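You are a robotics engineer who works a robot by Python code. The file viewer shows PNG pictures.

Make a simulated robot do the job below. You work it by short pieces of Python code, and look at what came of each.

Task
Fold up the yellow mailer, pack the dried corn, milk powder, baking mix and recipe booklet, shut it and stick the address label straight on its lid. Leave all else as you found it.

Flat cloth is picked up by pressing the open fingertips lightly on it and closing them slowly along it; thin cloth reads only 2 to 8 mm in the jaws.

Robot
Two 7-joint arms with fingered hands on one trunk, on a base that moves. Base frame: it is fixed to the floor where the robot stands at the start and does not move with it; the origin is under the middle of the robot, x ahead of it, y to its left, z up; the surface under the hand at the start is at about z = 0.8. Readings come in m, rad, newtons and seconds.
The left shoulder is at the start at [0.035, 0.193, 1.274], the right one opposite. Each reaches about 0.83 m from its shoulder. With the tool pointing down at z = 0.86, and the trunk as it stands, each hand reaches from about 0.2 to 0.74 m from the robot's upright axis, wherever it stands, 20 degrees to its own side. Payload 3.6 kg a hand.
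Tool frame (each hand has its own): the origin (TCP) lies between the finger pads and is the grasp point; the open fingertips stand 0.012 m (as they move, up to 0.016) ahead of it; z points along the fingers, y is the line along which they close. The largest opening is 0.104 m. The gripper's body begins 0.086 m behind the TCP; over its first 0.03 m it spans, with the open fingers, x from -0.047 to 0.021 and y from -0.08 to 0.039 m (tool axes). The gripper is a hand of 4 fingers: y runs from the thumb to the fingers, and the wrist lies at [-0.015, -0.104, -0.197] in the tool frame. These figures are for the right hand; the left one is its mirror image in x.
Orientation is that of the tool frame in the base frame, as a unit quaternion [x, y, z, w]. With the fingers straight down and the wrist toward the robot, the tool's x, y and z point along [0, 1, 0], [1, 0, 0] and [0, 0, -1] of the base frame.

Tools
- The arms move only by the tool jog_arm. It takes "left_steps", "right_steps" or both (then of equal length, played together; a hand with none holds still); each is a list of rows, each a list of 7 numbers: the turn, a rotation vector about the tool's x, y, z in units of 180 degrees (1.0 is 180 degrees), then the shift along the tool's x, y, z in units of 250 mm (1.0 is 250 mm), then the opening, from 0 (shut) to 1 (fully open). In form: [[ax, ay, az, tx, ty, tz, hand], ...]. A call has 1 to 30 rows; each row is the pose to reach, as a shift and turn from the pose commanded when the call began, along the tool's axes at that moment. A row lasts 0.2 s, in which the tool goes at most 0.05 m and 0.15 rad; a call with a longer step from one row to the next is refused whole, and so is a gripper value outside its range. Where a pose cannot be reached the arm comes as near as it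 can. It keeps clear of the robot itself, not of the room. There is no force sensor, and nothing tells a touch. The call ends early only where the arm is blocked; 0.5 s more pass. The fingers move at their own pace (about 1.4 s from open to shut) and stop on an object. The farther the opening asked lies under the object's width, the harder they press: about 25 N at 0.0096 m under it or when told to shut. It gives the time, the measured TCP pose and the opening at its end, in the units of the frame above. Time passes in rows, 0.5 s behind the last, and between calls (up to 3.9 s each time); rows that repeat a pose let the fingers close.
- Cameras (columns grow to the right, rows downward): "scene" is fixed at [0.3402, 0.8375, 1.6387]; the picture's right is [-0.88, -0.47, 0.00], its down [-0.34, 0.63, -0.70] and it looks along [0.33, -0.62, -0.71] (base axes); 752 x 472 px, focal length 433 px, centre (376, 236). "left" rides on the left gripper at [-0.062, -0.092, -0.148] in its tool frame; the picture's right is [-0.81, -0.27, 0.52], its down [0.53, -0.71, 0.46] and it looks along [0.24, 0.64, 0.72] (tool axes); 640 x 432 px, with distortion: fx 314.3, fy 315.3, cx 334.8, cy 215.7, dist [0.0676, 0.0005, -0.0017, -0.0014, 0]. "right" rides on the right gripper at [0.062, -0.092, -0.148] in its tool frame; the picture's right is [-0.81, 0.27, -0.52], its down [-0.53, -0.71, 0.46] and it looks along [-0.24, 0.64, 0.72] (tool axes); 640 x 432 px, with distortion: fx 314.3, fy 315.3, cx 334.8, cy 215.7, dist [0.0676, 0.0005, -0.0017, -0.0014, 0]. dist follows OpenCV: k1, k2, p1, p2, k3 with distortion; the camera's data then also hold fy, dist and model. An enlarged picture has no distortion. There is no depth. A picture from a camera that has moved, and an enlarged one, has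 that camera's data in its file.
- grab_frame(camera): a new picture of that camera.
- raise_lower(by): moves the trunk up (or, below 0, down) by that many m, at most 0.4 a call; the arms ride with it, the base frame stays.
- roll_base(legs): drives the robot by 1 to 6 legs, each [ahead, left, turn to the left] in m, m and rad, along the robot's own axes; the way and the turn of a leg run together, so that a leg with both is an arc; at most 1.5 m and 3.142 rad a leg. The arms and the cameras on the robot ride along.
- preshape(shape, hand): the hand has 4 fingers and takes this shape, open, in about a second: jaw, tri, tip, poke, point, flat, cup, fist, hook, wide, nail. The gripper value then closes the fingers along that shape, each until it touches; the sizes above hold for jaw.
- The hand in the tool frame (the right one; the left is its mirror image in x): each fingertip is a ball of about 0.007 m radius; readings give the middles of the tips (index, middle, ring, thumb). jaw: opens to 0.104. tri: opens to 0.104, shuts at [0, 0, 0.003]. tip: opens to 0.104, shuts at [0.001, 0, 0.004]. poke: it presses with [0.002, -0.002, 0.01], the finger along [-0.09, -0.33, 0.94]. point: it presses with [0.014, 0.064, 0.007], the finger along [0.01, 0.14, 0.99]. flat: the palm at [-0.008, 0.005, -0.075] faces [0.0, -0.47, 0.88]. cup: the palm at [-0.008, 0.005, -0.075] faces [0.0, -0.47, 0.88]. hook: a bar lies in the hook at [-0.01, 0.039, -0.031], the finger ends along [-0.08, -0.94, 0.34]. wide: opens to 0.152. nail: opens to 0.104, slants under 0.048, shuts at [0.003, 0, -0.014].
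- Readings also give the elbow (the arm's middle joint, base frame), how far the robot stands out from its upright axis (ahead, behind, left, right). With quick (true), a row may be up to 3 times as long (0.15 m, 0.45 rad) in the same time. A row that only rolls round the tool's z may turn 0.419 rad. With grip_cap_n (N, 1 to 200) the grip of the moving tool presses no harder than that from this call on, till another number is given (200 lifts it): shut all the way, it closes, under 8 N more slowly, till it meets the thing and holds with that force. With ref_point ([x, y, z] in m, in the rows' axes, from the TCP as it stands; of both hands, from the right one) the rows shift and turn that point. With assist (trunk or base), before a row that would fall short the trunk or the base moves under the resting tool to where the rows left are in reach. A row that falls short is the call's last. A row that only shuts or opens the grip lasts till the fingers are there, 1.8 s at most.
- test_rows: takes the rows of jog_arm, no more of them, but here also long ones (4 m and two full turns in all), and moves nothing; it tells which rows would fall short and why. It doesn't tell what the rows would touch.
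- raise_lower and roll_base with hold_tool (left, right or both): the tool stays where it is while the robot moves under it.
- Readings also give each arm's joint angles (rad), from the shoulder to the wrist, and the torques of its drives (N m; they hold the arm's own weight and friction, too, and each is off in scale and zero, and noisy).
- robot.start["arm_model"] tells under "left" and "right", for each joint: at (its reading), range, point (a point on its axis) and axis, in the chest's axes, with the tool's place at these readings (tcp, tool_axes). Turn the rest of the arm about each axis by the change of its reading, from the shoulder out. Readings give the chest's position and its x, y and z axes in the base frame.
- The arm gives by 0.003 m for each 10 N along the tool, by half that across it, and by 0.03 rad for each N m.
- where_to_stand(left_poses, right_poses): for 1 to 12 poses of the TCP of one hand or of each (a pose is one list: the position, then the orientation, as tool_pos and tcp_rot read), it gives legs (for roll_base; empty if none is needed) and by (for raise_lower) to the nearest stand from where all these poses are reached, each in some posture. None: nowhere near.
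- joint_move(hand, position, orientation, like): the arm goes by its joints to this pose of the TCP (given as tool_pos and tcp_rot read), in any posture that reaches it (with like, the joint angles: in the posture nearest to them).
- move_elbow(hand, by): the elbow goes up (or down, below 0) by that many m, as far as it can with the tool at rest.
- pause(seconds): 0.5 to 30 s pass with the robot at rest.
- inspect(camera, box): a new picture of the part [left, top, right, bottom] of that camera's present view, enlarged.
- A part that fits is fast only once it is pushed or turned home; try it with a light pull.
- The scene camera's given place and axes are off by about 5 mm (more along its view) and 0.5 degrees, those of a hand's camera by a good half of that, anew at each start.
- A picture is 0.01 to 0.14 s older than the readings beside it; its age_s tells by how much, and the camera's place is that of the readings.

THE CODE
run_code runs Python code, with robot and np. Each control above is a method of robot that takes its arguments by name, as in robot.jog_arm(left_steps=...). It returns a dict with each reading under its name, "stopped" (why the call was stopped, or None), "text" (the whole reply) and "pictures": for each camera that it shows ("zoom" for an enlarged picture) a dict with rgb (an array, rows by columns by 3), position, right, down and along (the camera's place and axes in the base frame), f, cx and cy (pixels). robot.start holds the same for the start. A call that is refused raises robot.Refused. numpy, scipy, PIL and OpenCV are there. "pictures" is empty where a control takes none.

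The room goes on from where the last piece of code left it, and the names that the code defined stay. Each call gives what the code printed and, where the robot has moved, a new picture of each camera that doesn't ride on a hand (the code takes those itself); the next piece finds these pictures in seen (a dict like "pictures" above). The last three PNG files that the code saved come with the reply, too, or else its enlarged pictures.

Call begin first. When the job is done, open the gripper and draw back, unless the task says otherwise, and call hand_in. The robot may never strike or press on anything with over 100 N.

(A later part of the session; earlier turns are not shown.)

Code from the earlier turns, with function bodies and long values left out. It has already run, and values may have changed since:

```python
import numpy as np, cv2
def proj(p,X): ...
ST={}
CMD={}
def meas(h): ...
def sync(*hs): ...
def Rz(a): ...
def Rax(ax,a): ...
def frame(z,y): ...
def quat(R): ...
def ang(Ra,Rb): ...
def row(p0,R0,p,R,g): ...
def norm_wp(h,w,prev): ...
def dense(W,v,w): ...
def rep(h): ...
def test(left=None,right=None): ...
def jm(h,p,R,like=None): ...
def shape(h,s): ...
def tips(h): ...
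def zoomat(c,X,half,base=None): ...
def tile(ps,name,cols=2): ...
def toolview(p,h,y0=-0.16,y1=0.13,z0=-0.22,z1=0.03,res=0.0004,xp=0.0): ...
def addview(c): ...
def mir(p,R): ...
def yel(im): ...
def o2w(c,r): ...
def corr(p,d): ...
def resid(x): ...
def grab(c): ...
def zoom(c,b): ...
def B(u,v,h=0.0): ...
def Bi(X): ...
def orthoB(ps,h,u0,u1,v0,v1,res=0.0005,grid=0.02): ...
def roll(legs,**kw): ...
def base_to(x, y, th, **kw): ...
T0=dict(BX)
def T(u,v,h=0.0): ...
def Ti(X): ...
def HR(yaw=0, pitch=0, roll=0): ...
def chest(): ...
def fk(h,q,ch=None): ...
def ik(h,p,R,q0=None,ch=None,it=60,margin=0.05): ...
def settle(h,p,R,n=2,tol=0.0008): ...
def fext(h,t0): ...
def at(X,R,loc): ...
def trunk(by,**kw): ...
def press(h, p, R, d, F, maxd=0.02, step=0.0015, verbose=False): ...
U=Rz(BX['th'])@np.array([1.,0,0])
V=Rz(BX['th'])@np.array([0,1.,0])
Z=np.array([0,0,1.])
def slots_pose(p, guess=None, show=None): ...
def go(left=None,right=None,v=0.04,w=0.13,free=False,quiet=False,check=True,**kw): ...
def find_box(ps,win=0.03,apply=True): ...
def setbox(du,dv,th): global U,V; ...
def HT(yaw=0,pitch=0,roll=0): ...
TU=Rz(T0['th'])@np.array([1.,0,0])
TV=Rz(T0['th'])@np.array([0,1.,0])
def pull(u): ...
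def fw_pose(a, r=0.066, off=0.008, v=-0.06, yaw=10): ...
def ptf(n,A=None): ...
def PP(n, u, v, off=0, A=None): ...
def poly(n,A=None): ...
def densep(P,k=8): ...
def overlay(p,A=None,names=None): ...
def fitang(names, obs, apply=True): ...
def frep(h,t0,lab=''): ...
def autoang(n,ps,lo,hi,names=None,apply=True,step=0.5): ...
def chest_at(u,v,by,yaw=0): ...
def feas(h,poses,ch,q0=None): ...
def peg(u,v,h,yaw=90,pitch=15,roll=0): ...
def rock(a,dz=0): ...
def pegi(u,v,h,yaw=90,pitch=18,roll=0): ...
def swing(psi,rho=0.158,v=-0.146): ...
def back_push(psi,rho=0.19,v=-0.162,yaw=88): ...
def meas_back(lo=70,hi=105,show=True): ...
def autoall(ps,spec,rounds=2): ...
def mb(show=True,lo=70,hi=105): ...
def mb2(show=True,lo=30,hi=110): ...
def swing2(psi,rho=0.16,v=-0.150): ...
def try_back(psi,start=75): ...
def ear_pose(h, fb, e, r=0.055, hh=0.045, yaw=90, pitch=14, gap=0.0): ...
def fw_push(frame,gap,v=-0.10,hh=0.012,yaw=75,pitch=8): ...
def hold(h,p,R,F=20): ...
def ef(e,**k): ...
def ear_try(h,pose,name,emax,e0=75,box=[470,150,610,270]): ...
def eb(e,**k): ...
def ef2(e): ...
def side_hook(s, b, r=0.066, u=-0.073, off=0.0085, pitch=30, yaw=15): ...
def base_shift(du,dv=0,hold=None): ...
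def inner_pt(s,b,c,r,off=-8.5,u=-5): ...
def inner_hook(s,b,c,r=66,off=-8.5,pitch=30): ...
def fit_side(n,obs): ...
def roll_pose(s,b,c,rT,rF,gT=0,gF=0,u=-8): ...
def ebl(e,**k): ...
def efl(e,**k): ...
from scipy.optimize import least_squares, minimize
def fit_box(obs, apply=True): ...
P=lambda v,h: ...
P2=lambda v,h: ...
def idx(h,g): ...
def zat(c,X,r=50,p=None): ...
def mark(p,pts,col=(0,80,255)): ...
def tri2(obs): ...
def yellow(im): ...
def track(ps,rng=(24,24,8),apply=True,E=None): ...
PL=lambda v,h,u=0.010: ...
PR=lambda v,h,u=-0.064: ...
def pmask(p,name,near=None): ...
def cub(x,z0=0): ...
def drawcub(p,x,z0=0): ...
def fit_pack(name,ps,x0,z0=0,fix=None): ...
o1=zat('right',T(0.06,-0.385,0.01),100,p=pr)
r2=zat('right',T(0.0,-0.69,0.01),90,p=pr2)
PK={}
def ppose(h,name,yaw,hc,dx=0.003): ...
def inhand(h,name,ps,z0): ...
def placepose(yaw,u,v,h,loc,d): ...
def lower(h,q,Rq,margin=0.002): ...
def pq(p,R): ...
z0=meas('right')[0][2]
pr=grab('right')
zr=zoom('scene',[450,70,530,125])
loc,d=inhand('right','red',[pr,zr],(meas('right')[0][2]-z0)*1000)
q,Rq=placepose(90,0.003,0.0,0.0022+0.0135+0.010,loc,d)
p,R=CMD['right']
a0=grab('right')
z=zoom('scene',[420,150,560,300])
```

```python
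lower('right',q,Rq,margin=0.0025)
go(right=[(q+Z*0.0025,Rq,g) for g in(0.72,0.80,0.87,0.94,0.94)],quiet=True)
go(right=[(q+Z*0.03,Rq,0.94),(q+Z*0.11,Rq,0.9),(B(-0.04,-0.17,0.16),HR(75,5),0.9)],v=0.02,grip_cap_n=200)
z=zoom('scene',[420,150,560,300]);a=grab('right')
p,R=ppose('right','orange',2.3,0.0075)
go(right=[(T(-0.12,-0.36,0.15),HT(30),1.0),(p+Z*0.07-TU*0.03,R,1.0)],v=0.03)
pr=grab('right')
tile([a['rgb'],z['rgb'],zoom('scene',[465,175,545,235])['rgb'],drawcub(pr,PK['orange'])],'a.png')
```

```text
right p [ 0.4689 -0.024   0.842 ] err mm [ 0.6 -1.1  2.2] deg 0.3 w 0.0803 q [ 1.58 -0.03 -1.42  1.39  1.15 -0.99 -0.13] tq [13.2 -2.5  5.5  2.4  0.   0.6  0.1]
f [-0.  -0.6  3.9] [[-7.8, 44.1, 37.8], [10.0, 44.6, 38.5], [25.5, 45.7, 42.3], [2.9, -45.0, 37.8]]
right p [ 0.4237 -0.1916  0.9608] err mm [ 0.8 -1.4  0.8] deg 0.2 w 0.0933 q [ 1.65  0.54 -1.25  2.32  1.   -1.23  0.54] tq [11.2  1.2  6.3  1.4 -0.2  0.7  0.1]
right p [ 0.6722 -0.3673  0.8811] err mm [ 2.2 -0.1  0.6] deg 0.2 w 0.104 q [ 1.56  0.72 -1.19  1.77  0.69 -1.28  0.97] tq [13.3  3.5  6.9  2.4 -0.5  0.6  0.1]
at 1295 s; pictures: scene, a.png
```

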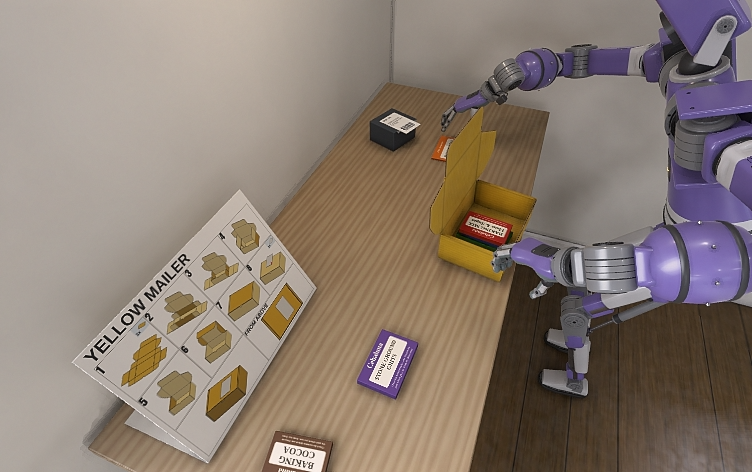

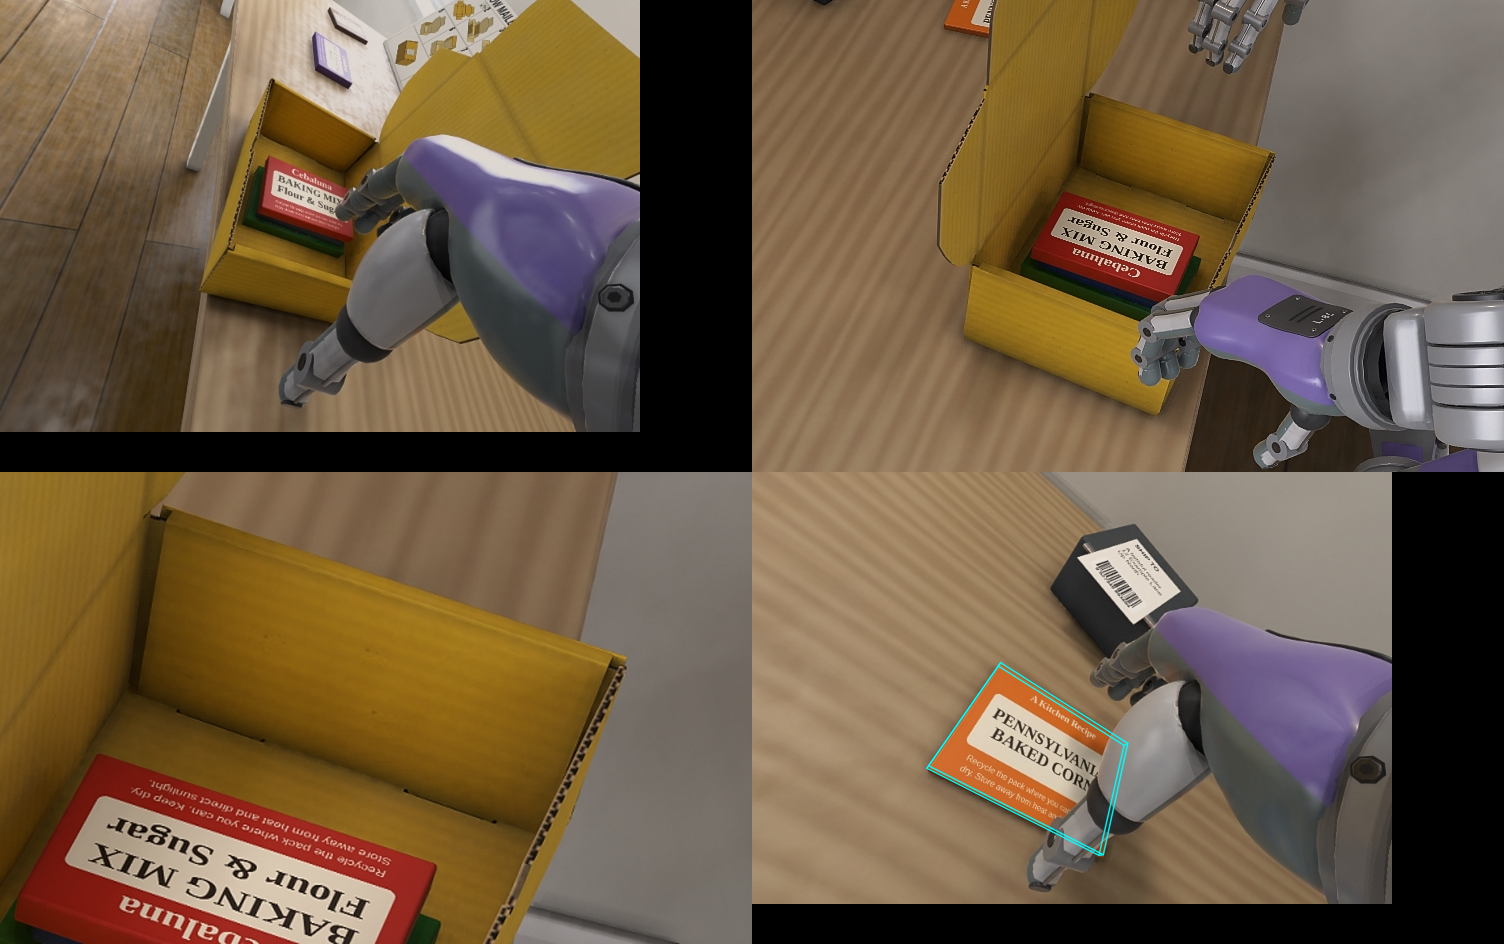

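```python
PK['orange']=fit_pack('orange',[pr,o1],PK['orange'])
shape('right','wide')
p,R=CMD['right']
for g in (0.85,0.75,0.68,0.62):
    go(right=[(p,R,g)]*3,quiet=True);pm,Rm=meas('right')
    print(g,[round(ST[k],4) for k in ST if 'right' in k and 'width' in k],((tips('right')-pm)@Rm*1000).round(1).tolist())
tile([grab('right')['rgb'],zoom('scene',[410,70,530,170])['rgb']],'a.png')
```

```text
orange [  57.2 -389.2   92.4  136.4   93.9   12.1] med res [0.31 0.16]
right wide 0.1502 [[0.0061, 0.0829, -0.0133], [-0.0114, 0.0816, -0.0125], [-0.0277, 0.0804, -0.015], [0.0, -0.0833, -0.0138]]
0.85 [0.1283] [[5.5, 71.3, -4.1], [-10.3, 72.3, -4.5], [-27.5, 72.4, -7.0], [0.1, -71.3, -4.6]]
0.75 [0.1138] [[5.7, 63.8, 0.3], [-10.3, 64.3, 0.9], [-26.9, 63.7, -2.1], [-0.1, -63.8, -1.0]]
0.68 [0.1044] [[6.0, 59.6, 2.1], [-10.6, 59.2, 3.8], [-26.9, 58.9, 0.9], [-0.1, -58.9, 2.4]]
0.62 [0.0944] [[5.6, 51.6, 5.1], [-11.4, 54.0, 4.3], [-26.9, 55.2, -0.2], [-0.2, -55.6, 2.5]]
at 1301 s; pictures: scene, a.png
```

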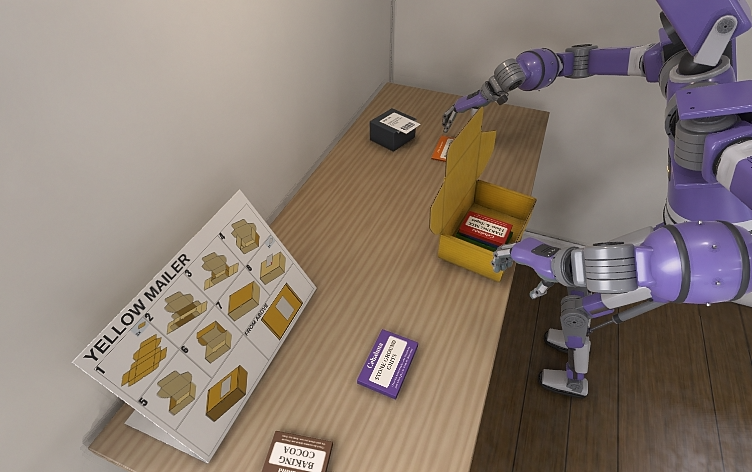

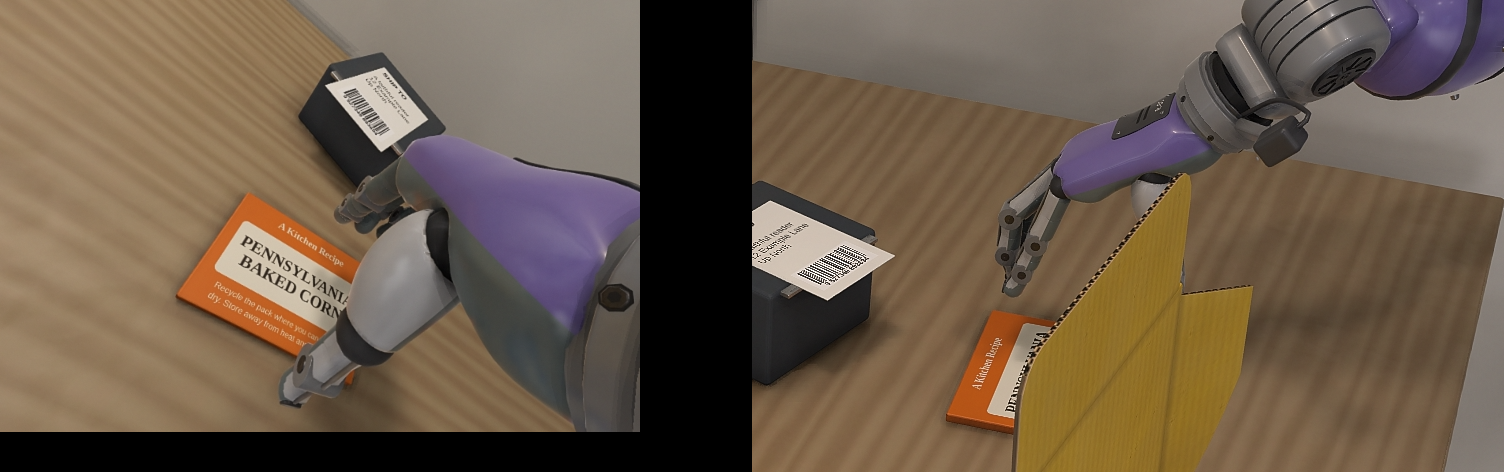

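```python
zo=zoom('scene',[420,125,480,170])
PK['orange']=fit_pack('orange',[pr,o1],[61,-388.5,92.3],fix=np.array([140,100,6.0]))
p,R=ppose('right','orange',PK['orange'][2]-90,0.0062)
go(right=[(p+Z*0.03,R,0.77)],v=0.012,quiet=True);settle('right',p+Z*0.014,R);t0=np.array(ST['right_joint torques'])
go(right=[(p,R,0.77)],v=0.003);print((Ti(tips('right'))*1000).round(1),fext('right',t0).round(1))
a=grab('right')
go(right=[(p,R,0.72),(p,R,0.68),(p,R,0.64)]+[(p,R,0.5)]*3,grip_cap_n=12);print((Ti(tips('right'))*1000).round(1),fext('right',t0).round(1))
z0=meas('right')[0][2]
go(right=[(p+Z*0.017,R,0.5)],v=0.004);print((Ti(tips('right'))*1000).round(1))
pr=grab('right');zo=zoom('scene',[410,110,490,170])
tile([a['rgb'],pr['rgb'],zo['rgb']],'a.png')
```

```text
orange [  60.2 -389.3   92.7  140.   100.     6. ] med res [1.03 0.55]
right p [ 0.6982 -0.3653  0.8082] err mm [-0.9 -0.8 -1. ] deg 0.3 w 0.1136 q [ 1.47  0.63 -1.22  1.54  0.61 -1.1   0.91] tq [14.6  2.5  6.4  2.4 -0.5  0.6  0.1]
[[ 122.6 -377.5    8.7]
 [ 126.5 -394.7    8.8]
 [ 126.5 -411.6   12.6]
 [  -7.3 -390.1   10.1]] [-0.3 -0.   0.4]
right p [ 0.6987 -0.3642  0.811 ] err mm [-0.4  0.3  1.8] deg 0.4 w 0.0949 q [ 1.47  0.63 -1.22  1.54  0.6  -1.1   0.92] tq [12.5  3.3  5.7  1.7 -0.3  0.4  0.1]
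[[ 115.3 -377.5    8.1]
 [ 115.7 -393.5    6.5]
 [ 114.  -409.9   11.9]
 [   3.6 -388.6    7.5]] [-0.6  0.2  3.6]
right p [ 0.7001 -0.3646  0.8262] err mm [ 1.  -0.1  0. ] deg 0.3 w 0.0714 q [ 1.49  0.63 -1.2   1.56  0.63 -1.13  0.9 ] tq [14.7  3.1  6.7  2.3 -0.4  0.5  0.1]
[[ 104.2 -378.6   19.7]
 [ 106.9 -395.2   22.5]
 [ 108.2 -411.7   25.9]
 [  30.8 -388.6   22.2]]
at 1308 s; pictures: scene, a.png
```

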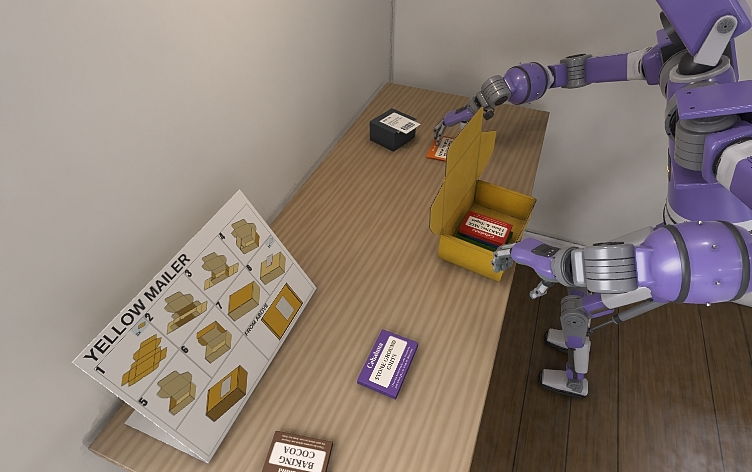

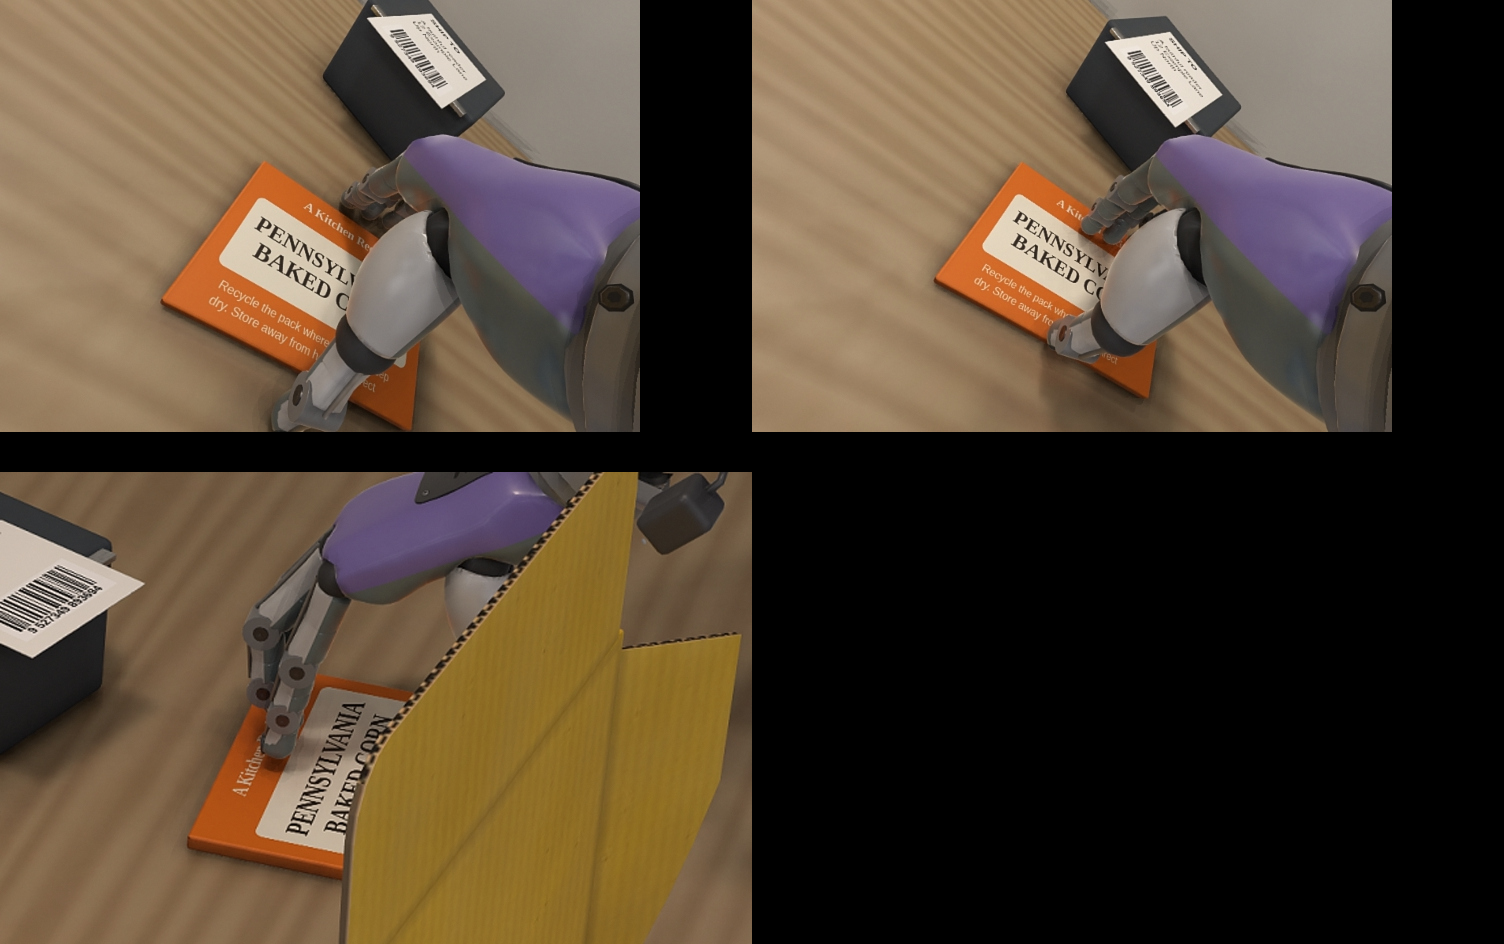

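```python
p,R=CMD['right']
go(right=[(p+Z*0.03-TV*0.03,R,0.77)],v=0.02,grip_cap_n=200)
pr=grab('right');zo=zoom('scene',[410,125,480,175])
PK['orange']=fit_pack('orange',[pr],[72,-388.5,92.3],fix=np.array([140,100,6.0]))
for v_ in(-0.45,-0.52,-0.60):
    for u_ in (-0.236,):
        q_,e,pts=ik('right',T(u_,v_,0.004),HT(-90),it=300);print(v_,int(e*1000),q_.round(2),Ti(pts[3]).round(2))
test(right=[(T(-0.1,-0.5,0.01),HT(-50)),(T(-0.236,-0.56,0.004),HT(-90)),(T(-0.2,-0.56,0.04),HT(-90))])
tile([drawcub(pr,PK['orange']),drawcub(zo,PK['orange'])],'a.png')
```

```text
right p [ 0.7021 -0.3954  0.8542] err mm [-0.6 -1.1 -2. ] deg 0.3 w 0.1126 q [ 1.53  0.72 -1.19  1.62  0.72 -1.14  0.86] tq [14.9  2.6  7.   1.8 -0.4  0.5  0.1]
orange [  79.8 -389.7   91.5  140.   100.     6. ] med res [0.4]
-0.45 37 [ 1.59  0.86 -1.7   2.26  0.97 -1.96  2.95] [-0.29 -0.66  0.27]
-0.52 6 [ 1.61  1.02 -1.76  2.33  0.88 -1.96  2.95] [-0.32 -0.69  0.28]
-0.6 0 [ 1.04  1.24 -1.13  2.32  0.66 -1.94  2.59] [-0.41 -0.73  0.27]
every row is in reach
right fingertips at the last pose, as now bent (base frame): [[0.475, -0.629, 0.838], [0.459, -0.635, 0.84], [0.442, -0.638, 0.843], [0.454, -0.505, 0.842]]
at 1309 s; pictures: scene, a.png
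```

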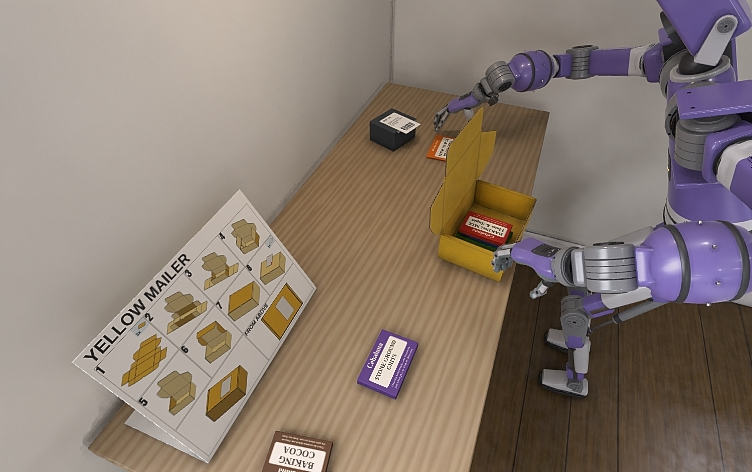

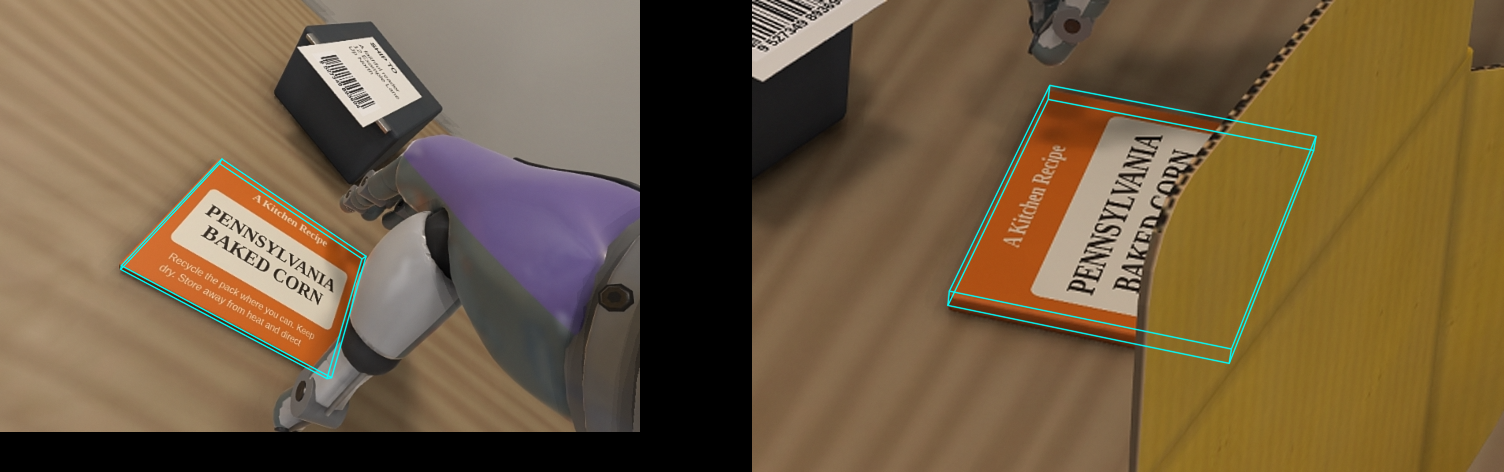

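```python
OX=0.027
def bpose(u,v,yaw,hc=0.0062):
    R=HT(yaw);return at(T(u,v,hc),R,[OX,0,0.003]),R
x=PK['orange'];p,R=bpose(x[0]/1000,x[1]/1000,x[2]-90)
go(right=[(p+Z*0.03,R,0.77)],v=0.012,quiet=True);settle('right',p+Z*0.014,R);t0=np.array(ST['right_joint torques'])
go(right=[(p,R,0.77)],v=0.003,quiet=True)
go(right=[(p,R,0.72),(p,R,0.68),(p,R,0.65)]+[(p,R,0.62)]*3,grip_cap_n=4);print((Ti(tips('right'))*1000).round(1),fext('right',t0).round(1))
W=[bpose(0.04,-0.41,-8),bpose(-0.02,-0.45,-30),bpose(-0.07,-0.48,-50)]
for w_ in W:
    go(right=[w_],v=0.008,w=0.05);print((Ti(tips('right'))*1000).round(1).tolist(),fext('right',t0).round(1))
pr=grab('right');zo=zoom('scene',[450,100,560,180])
tile([pr['rgb'],zo['rgb']],'a.png')
```

```text
right p [ 0.7246 -0.3926  0.8102] err mm [ 1.6 -0.3  1. ] deg 0.5 w 0.0974 q [ 1.48  0.63 -1.2   1.43  0.65 -1.03  0.84] tq [12.2  3.6  4.9  2.3  0.1  0.   0. ]
[[ 135.9 -409.2    6.7]
 [ 142.7 -426.6    7.7]
 [ 136.6 -442.9   10.4]
 [  24.1 -418.5    6.5]] [2.8 0.7 2.4]
right p [ 0.6834 -0.4161  0.8115] err mm [2.  1.4 2.3] deg 0.4 w 0.0976 q [ 1.42  0.74 -1.2   1.66  0.53 -1.18  1.1 ] tq [11.8  4.1  4.8  1.5  0.1 -0.2 -0. ]
[[92.7, -436.2, 7.9], [95.6, -453.4, 9.3], [88.2, -469.6, 11.7], [-19.0, -427.9, 9.4]] [2.1 1.9 3.8]
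right p [ 0.6189 -0.4621  0.8101] err mm [2.4 0.  0.9] deg 0.6 w 0.0982 q [ 1.28  0.85 -1.13  1.93  0.4  -1.51  1.51] tq [ 9.   6.   4.2  1.8  0.3 -0.5 -0. ]
[[19.1, -494.5, 6.6], [15.1, -512.8, 7.2], [1.5, -524.0, 8.7], [-81.5, -444.9, 8.0]] [4.4 3.1 3.1]
right p [ 0.5649 -0.4934  0.8097] err mm [ 2.3 -0.7  0.5] deg 0.5 w 0.0992 q [ 1.2   0.88 -1.1   2.07  0.38 -1.8   1.84] tq [ 8.3  6.   4.4  2.2  0.1 -0.3 -0. ]
[[-48.4, -535.1, 6.2], [-58.3, -550.7, 6.3], [-75.1, -556.6, 10.0], [-125.0, -454.8, 8.5]] [4. 3. 2.]
at 1322 s; pictures: scene, a.png
```

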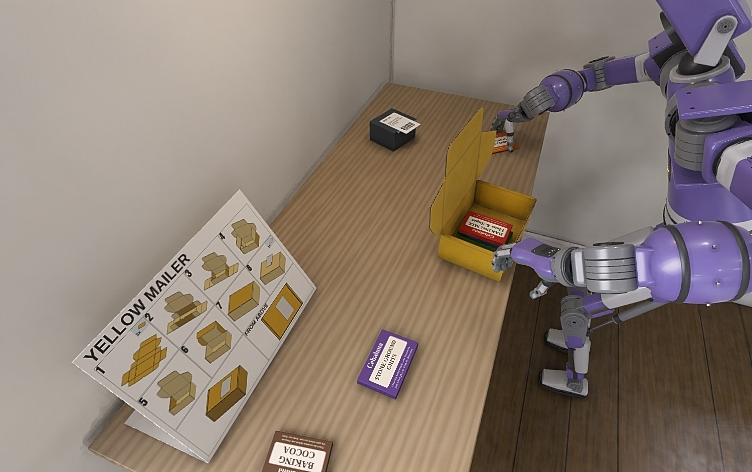

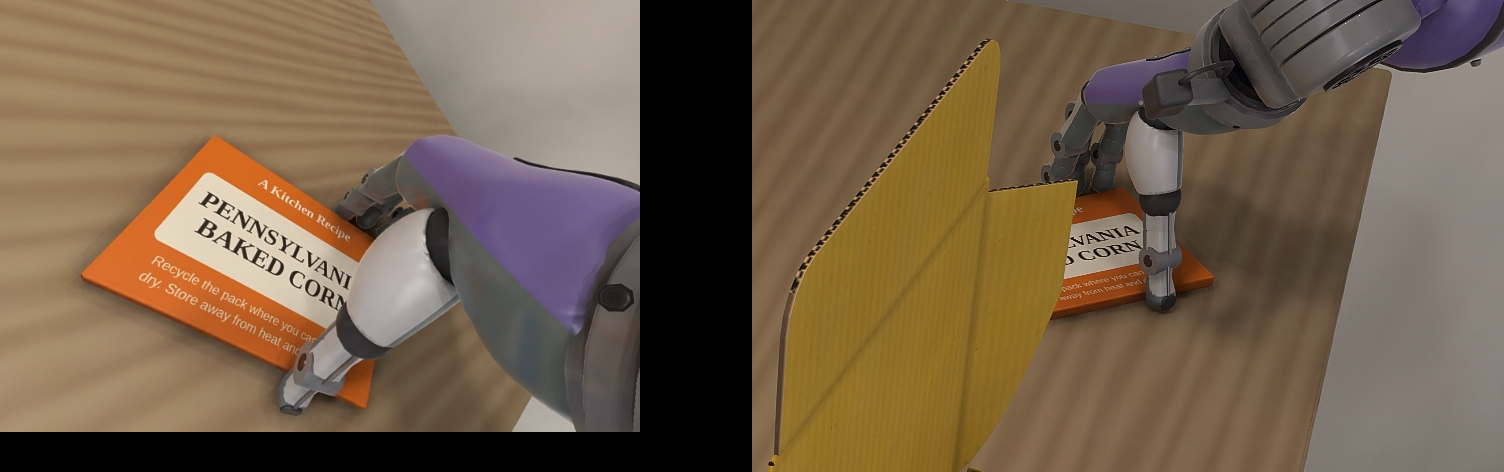

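```python
base_shift(-0.13,0.06,hold='both');sync('left')
print(Ti(meas('right')[0]),Ti(CMD['right'][0]),(Ti(tips('right'))*1000).round(1).tolist())
sync('right')
for w_ in [bpose(-0.11,-0.50,-70),bpose(-0.16,-0.52,-90)]:
    go(right=[w_],v=0.008,w=0.05);print((Ti(tips('right'))*1000).round(1).tolist())
pr=grab('right');zo=zoom('scene',[480,110,570,175])
PK['orange']=fit_pack('orange',[pr,zo],[-160,-520,0],fix=np.array([140,100,6.0]))
def lineT(p,im,a,b,col=(255,0,0)):
    q=proj(p,np.linspace(a,b,30));q=q[np.isfinite(q).all(1)&(np.abs(q)<3000).all(1)]
    cv2.polylines(im,[(q*16).astype(np.int32)],False,col,1,cv2.LINE_AA,4);return im
tile([lineT(k,drawcub(k,PK['orange']),T(-0.221,-0.75,0),T(-0.221,-0.42,0)) for k in(pr,zo)],'a.png')
```

```text
None [-0.6821 -0.1864  0.    ]
[-0.0879 -0.4975  0.0099] [-0.0907 -0.4974  0.0092] [[-48.7, -533.7, 5.5], [-59.2, -549.7, 7.0], [-74.7, -555.8, 10.1], [-126.0, -453.8, 7.9]]
right p [ 0.5196 -0.5094  0.8109] err mm [0.  0.4 1.7] deg 0.5 w 0.0961 q [ 1.31  0.76 -1.01  1.6   0.43 -1.77  1.84] tq [10.9  5.7  4.6  1.6 -0.  -0.5 -0. ]
[[-110.5, -558.5, 7.1], [-126.2, -566.8, 8.3], [-142.9, -568.1, 11.0], [-155.1, -454.4, 9.6]]
right p [ 0.4686 -0.5273  0.8128] err mm [-1.  -0.7  3.6] deg 0.5 w 0.0954 q [ 1.23  0.78 -0.93  1.69  0.48 -2.01  2.14] tq [ 9.5  6.4  4.3  2.1  0.2 -0.4  0. ]
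[[-181.4, -573.3, 9.0], [-199.2, -578.2, 9.4], [-214.2, -573.2, 12.9], [-188.3, -462.7, 11.6]]
orange [-159.4 -517.3    1.1  140.   100.     6. ] med res [0.39 0.45]
at 1329 s; pictures: scene, a.png
```

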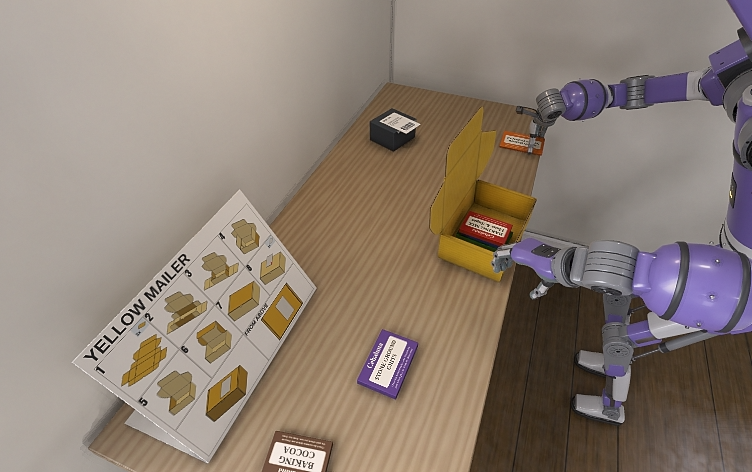

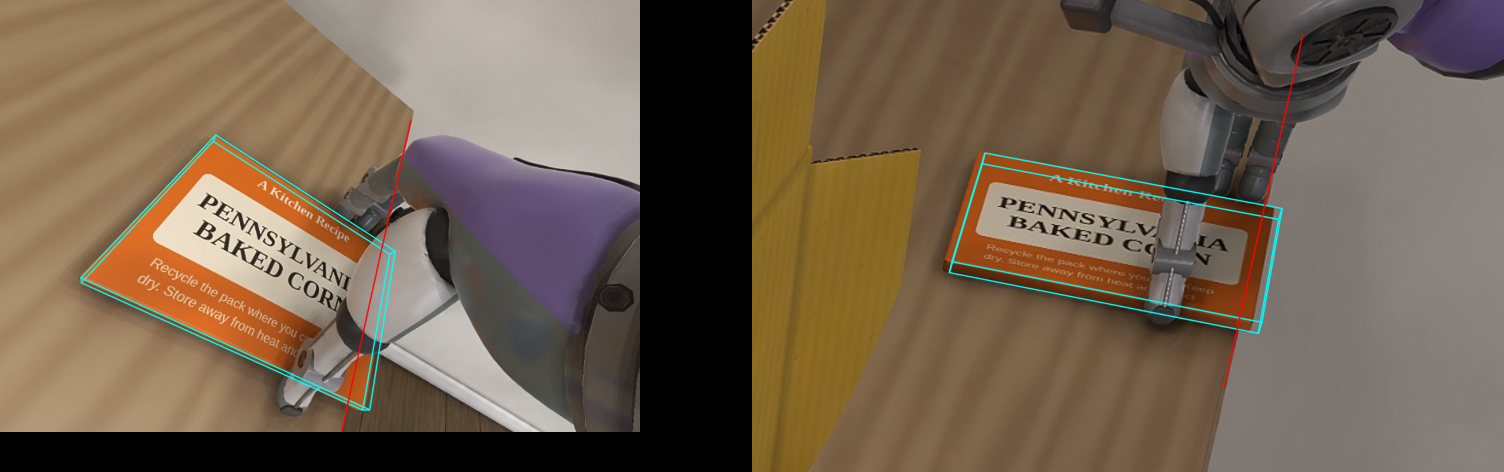

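```python
for (u,v) in [(-0.682,-0.186),(-0.682,-0.10),(-0.682,-0.05),(-0.72,-0.10)]:
    ch=chest_at(u,v,-0.09,0);o=[]
    for hh in(0.003,0.04):
        q_,e,pts=ik('right',T(-0.236,-0.52,hh),HT(-90),None,ch,it=300,margin=0.0);o.append((int(e*1000),q_.round(2).tolist()))
    print(u,v,o)
base_shift(-0.01,0.12,hold='both');sync('left','right');rep('right')
print((Ti(tips('right'))*1000).round(1).tolist())
test(right=[bpose(-0.207,-0.52,-90),bpose(-0.207,-0.52,-90,0.0),bpose(-0.15,-0.52,-90,0.03)])
```

```text
-0.682 -0.186 [(0, [1.19, 0.92, -1.03, 1.88, 0.59, -2.0, 2.31]), (0, [1.42, 0.99, -1.23, 1.94, 0.77, -2.01, 2.39])]
-0.682 -0.1 [(0, [0.76, 0.8, -0.34, 1.8, 0.22, -1.97, 1.79]), (0, [0.93, 0.99, -0.56, 1.87, 0.47, -1.99, 1.96])]
-0.682 -0.05 [(0, [0.72, 0.86, -0.25, 1.72, 0.25, -1.86, 1.71]), (0, [0.78, 0.94, -0.29, 1.78, 0.35, -1.93, 1.74])]
-0.72 -0.1 [(0, [0.99, 0.85, -0.6, 1.64, 0.35, -1.89, 1.88]), (0, [1.06, 0.91, -0.62, 1.71, 0.43, -1.97, 1.89])]
None [-0.6894 -0.0699  0.    ]
right p [ 0.4686 -0.5291  0.811 ] err mm [0. 0. 0.] deg 0.0 w 0.0948 q [ 1.22  0.96 -0.88  1.51  0.53 -1.76  1.94] tq [10.4  7.2  4.5  1.6 -0.1 -0.1  0. ]
[[-181.9, -575.2, 7.4], [-199.4, -578.4, 7.0], [-216.0, -575.9, 11.3], [-188.9, -464.8, 8.4]]
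every row is in reach
right fingertips at the last pose, as now bent (base frame): [[0.491, -0.577, 0.829], [0.475, -0.582, 0.829], [0.459, -0.582, 0.833], [0.471, -0.468, 0.831]]
at 1332 s; pictures: scene
```

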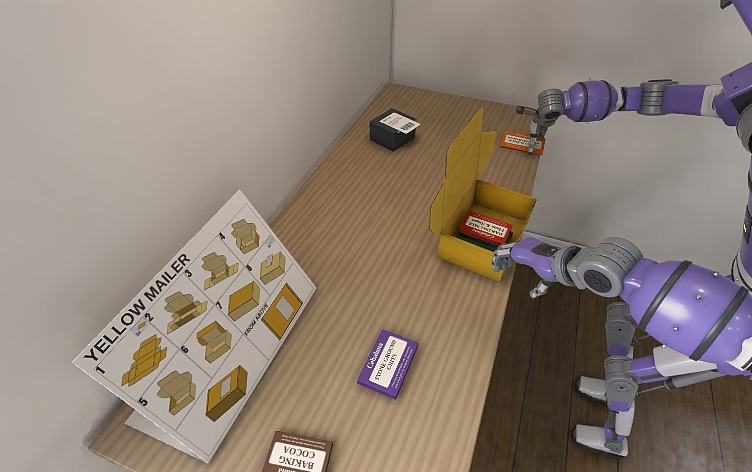

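```python
go(right=[bpose(-0.185,-0.52,-90,0.007),bpose(-0.205,-0.52,-90,0.007)],v=0.004);print((Ti(tips('right'))*1000).round(1).tolist())
pr=grab('right');zo=zoom('scene',[490,115,570,170])
PK['orange']=fit_pack('orange',[pr,zo],[-205,-520,0],fix=np.array([140,100,6.0]))
tile([lineT(k,drawcub(k,PK['orange']),T(-0.221,-0.75,0),T(-0.221,-0.42,0)) for k in(pr,zo)],'a.png')
```

```text
right p [ 0.4265 -0.5309  0.8106] err mm [1.6 1.1 0.6] deg 0.3 w 0.0945 q [ 1.1   1.08 -0.84  1.71  0.58 -1.78  2.03] tq [ 9.  10.2  6.   2.1 -0.3 -0.3  0. ]
[[-223.8, -571.9, 6.4], [-241.0, -574.3, 6.2], [-258.0, -572.7, 10.4], [-230.3, -461.6, 8.5]]
orange [-202.4 -518.     0.3  140.   100.     6. ] med res [0.25 1.97]
at 1335 s; pictures: scene, a.png
```

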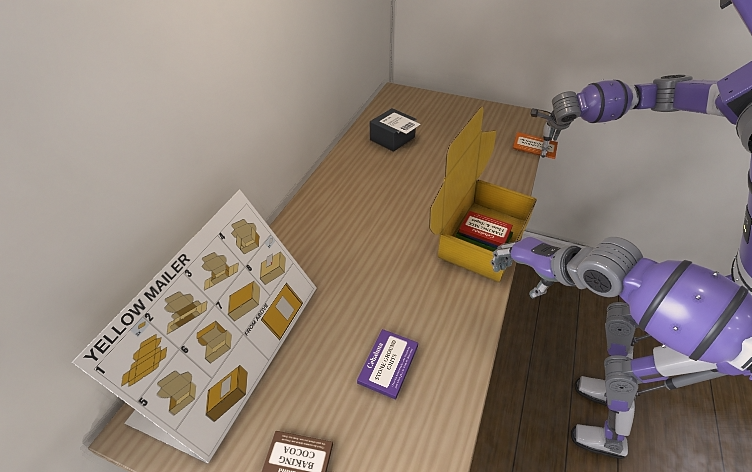

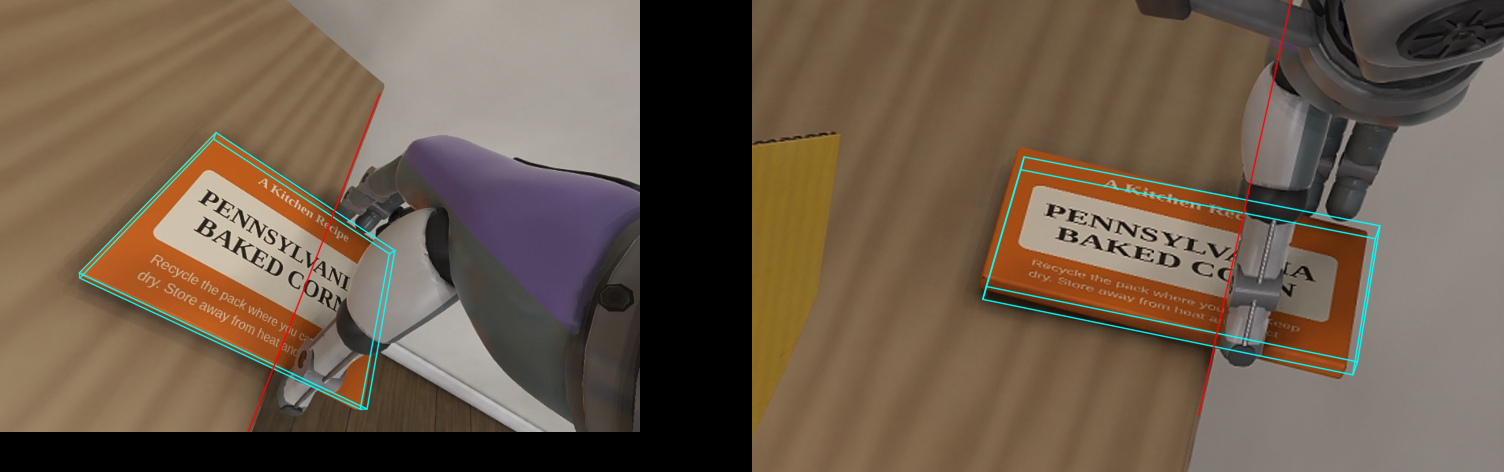

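```python
p,R=CMD['right']
go(right=[(p,R,g) for g in(0.66,0.69,0.72,0.75,0.76)],quiet=True,grip_cap_n=20)
p2=p-TU*0.005-Z*0.008
go(right=[(p-TU*0.005,R,0.76),(p2,R,0.76)],v=0.003);print((Ti(tips('right'))*1000).round(1).tolist())
a=zoom('scene',[490,115,570,170]);PK['orange']=fit_pack('orange',[grab('right'),a],PK['orange'],fix=np.array([140,100,6.0]))
go(right=[(p2,R,0.72),(p2,R,0.68),(p2,R,0.65)]+[(p2,R,0.5)]*4,grip_cap_n=18);print((Ti(tips('right'))*1000).round(1).tolist())
z0=meas('right')[0][2]
pr=grab('right');zo=zoom('scene',[490,115,570,170])
tile([drawcub(a,PK['orange']),drawcub(zo,PK['orange']),drawcub(pr,PK['orange'])],'a.png')
```

```text
right p [ 0.4198 -0.5327  0.8026] err mm [-0.2 -0.2  0.6] deg 0.3 w 0.1135 q [ 1.08  1.08 -0.85  1.71  0.57 -1.76  2.05] tq [ 9.3  9.4  6.1  1.7 -0.6 -0.1  0. ]
[[-231.2, -581.2, 0.5], [-248.6, -585.2, 1.6], [-263.8, -585.4, 4.9], [-236.2, -455.7, 4.3]]
orange [-204.3 -516.3    0.2  140.   100.     6. ] med res [0.51 0.47]
right p [ 0.4196 -0.5326  0.8029] err mm [-0.4 -0.1  0.9] deg 0.3 w 0.0911 q [ 1.08  1.08 -0.84  1.71  0.58 -1.76  2.05] tq [ 9.  10.   6.   2.  -0.4  0.   0. ]
[[-231.3, -572.8, -0.3], [-247.8, -573.9, -1.3], [-264.4, -575.6, 1.6], [-237.7, -462.7, 1.0]]
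at 1346 s; pictures: scene, a.png
```

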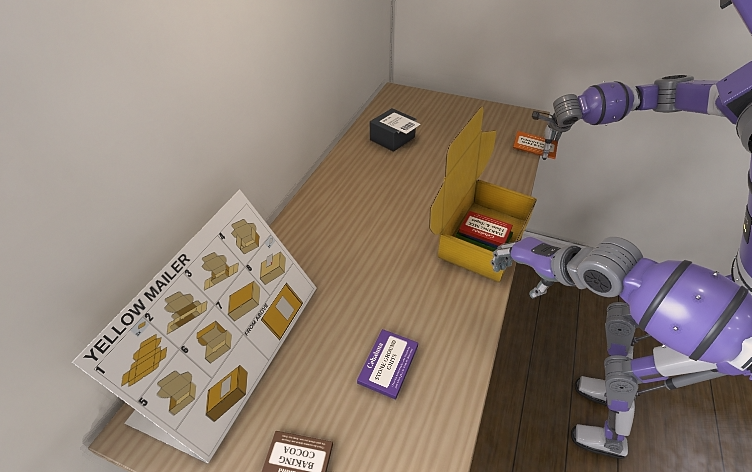

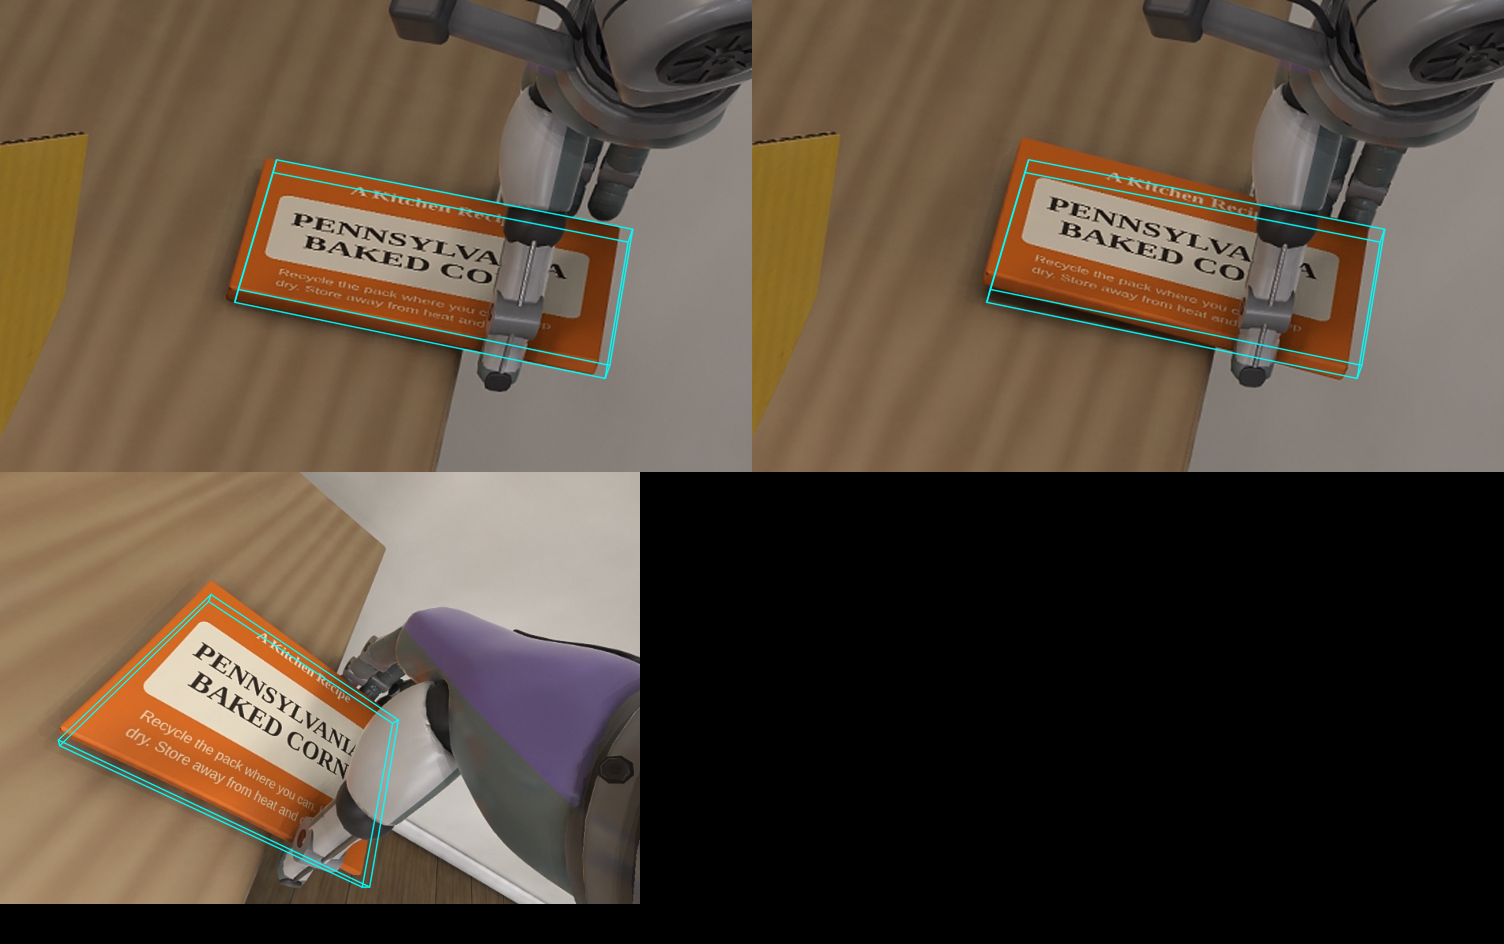

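```python
go(right=[(p2+Z*0.014,R,0.5),(p2+Z*0.016+TU*0.10,R,0.5)],v=0.008);print((Ti(tips('right'))*1000).round(1).tolist())
go(right=[(p2+Z*0.04+TU*0.10,R,0.5)]*6,v=0.008,quiet=True)
pr=grab('right');zo=zoom('scene',[470,105,570,170])
def fit6(name,ps,x0,z0):
    # full pose of a held pack from its outline
    L,W_,H=PK[name][3:];c=np.array([[a*L/2,b*W_/2,k*H] for k in(0,1) for a,b in((1,1),(1,-1),(-1,-1),(-1,1))])/1000;C=[]
    for p in ps:
        m=pmask(p,name);k=max(cv2.findContours(m,cv2.RETR_EXTERNAL,cv2.CHAIN_APPROX_NONE)[0],key=len)[:,0].astype(float)
        hull=cv2.convexHull(k.astype(np.float32));k=k[[abs(cv2.pointPolygonTest(hull,tuple(q),True))<1.5 for q in k]];C.append(k[np.linspace(0,len(k)-1,120).astype(int)])
    pose=lambda y:(T(y[0]/1000,y[1]/1000,y[2]/1000),Rz(T0['th']+y[3])@Rax([1,0,0],y[4])@Rax([0,1,0],y[5]))
    def f(y):
        O,M=pose(y);X=O+c@M.T;r=[]
        for p,k in zip(ps,C):
            q=proj(p,X);h=q[cv2.convexHull(q.astype(np.float32),returnPoints=False)[:,0]];e=np.roll(h,-1,0)-h;n=np.c_[e[:,1],-e[:,0]]/np.linalg.norm(e,axis=1)[:,None];n*=np.sign(((h-h.mean(0))*n).sum(1))[:,None]
            r.append((((k[:,None]-h)*n).sum(2).max(1)+0.5)/p['f']*np.linalg.norm(p['position']-O)*1000)
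        return np.concatenate(r)
    s=least_squares(f,[x0[0],x0[1],z0,x0[2],0,0],loss='soft_l1',f_scale=3);s=least_squares(f,s.x,loss='cauchy',f_scale=1);print(s.x.round(1),np.median(np.abs(s.fun.reshape(len(ps),-1)),axis=1).round(2));return pose(s.x)
O,M=fit6('orange',[pr,zo],[-104,-517,0],42);pm,Rm=meas('right');locB=Rm.T@(O-pm);MB=Rm.T@M;print((locB*1000).round(1))
tile([pr['rgb'],zo['rgb']],'a.png')
```

```text
right p [ 0.5183 -0.5198  0.818 ] err mm [-1.   0.9 -0. ] deg 0.2 w 0.0915 q [ 1.36  0.81 -0.91  1.25  0.48 -1.72  1.83] tq [13.9  7.3  5.4  2.9 -0.7 -0.   0.2]
[[-131.9, -571.8, 15.0], [-149.2, -572.6, 13.1], [-164.4, -573.2, 18.0], [-139.3, -460.9, 15.5]]
[-100.5 -521.2   31.4    1.2   -7.7   -0.2] [0.51 0.33]
[37.2  1.7 10. ]
at 1351 s; pictures: scene, a.png
```

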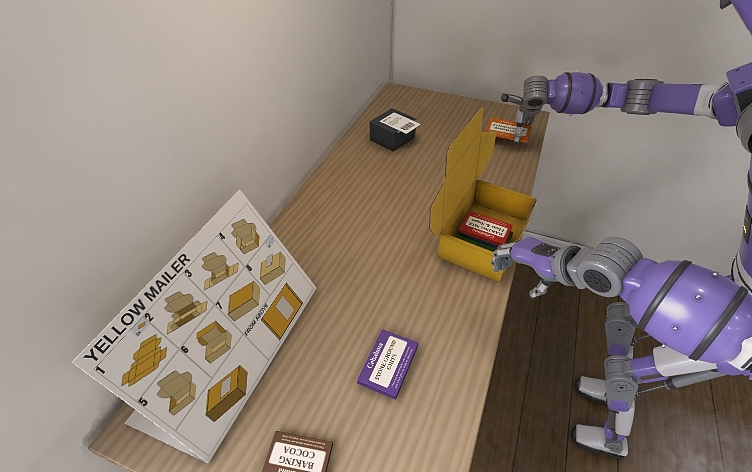

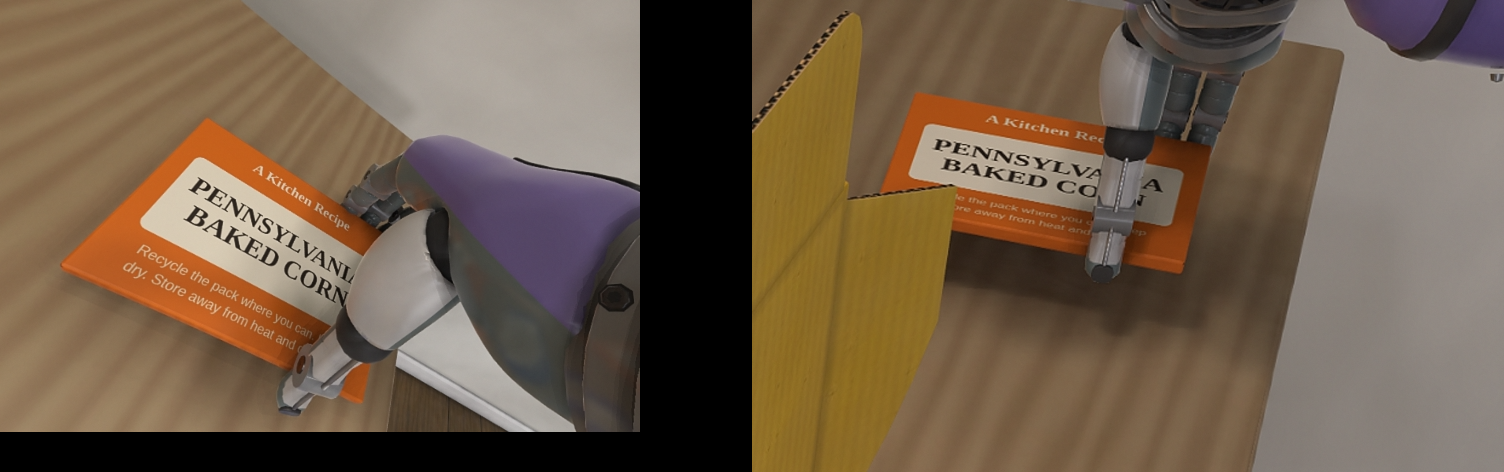

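```python
p,R=CMD['right'];Rq=HR(-1)
q=at(B(-0.001,-0.002,0.037),Rq,[0.037,0.001,0.0115])
go(right=[(T(-0.12,-0.50,0.07),HT(-70)),(T(-0.12,-0.42,0.11),HT(-35)),(B(-0.035,-0.30,0.115),Rq),(B(-0.035,-0.06,0.115),Rq),(q+Z*0.07-U*0.003,Rq)],v=0.012,w=0.06)
pr=grab('right');z=zoom('scene',[420,150,560,300]);pl=grab('left')
O,M=fit6('orange',[pr,z],[-130,-20,81],107);print((Bi(O)*1000).round(1),(Bi(tips('right'))*1000).round(1).tolist())
tile([pr['rgb'],z['rgb'],pl['rgb']],'a.png')
```

```text
right p [ 0.4609 -0.0593  0.9194] err mm [-0.4  1.   0.9] deg 0.2 w 0.0964 q [ 1.57  0.25 -1.16  1.73  0.48 -1.76  1.3 ] tq [14.9 -0.2  6.6  3.2 -0.7  0.4  0.1]
[-141.7  -18.7  118.3   85.3   -6.2   -2.4] [0.36 0.63]
[-13.   -2.3 118.3] [[45.8, -32.6, 115.9], [45.2, -50.4, 115.5], [47.8, -65.1, 119.4], [-64.0, -37.8, 117.5]]
at 1362 s; pictures: scene, a.png
```

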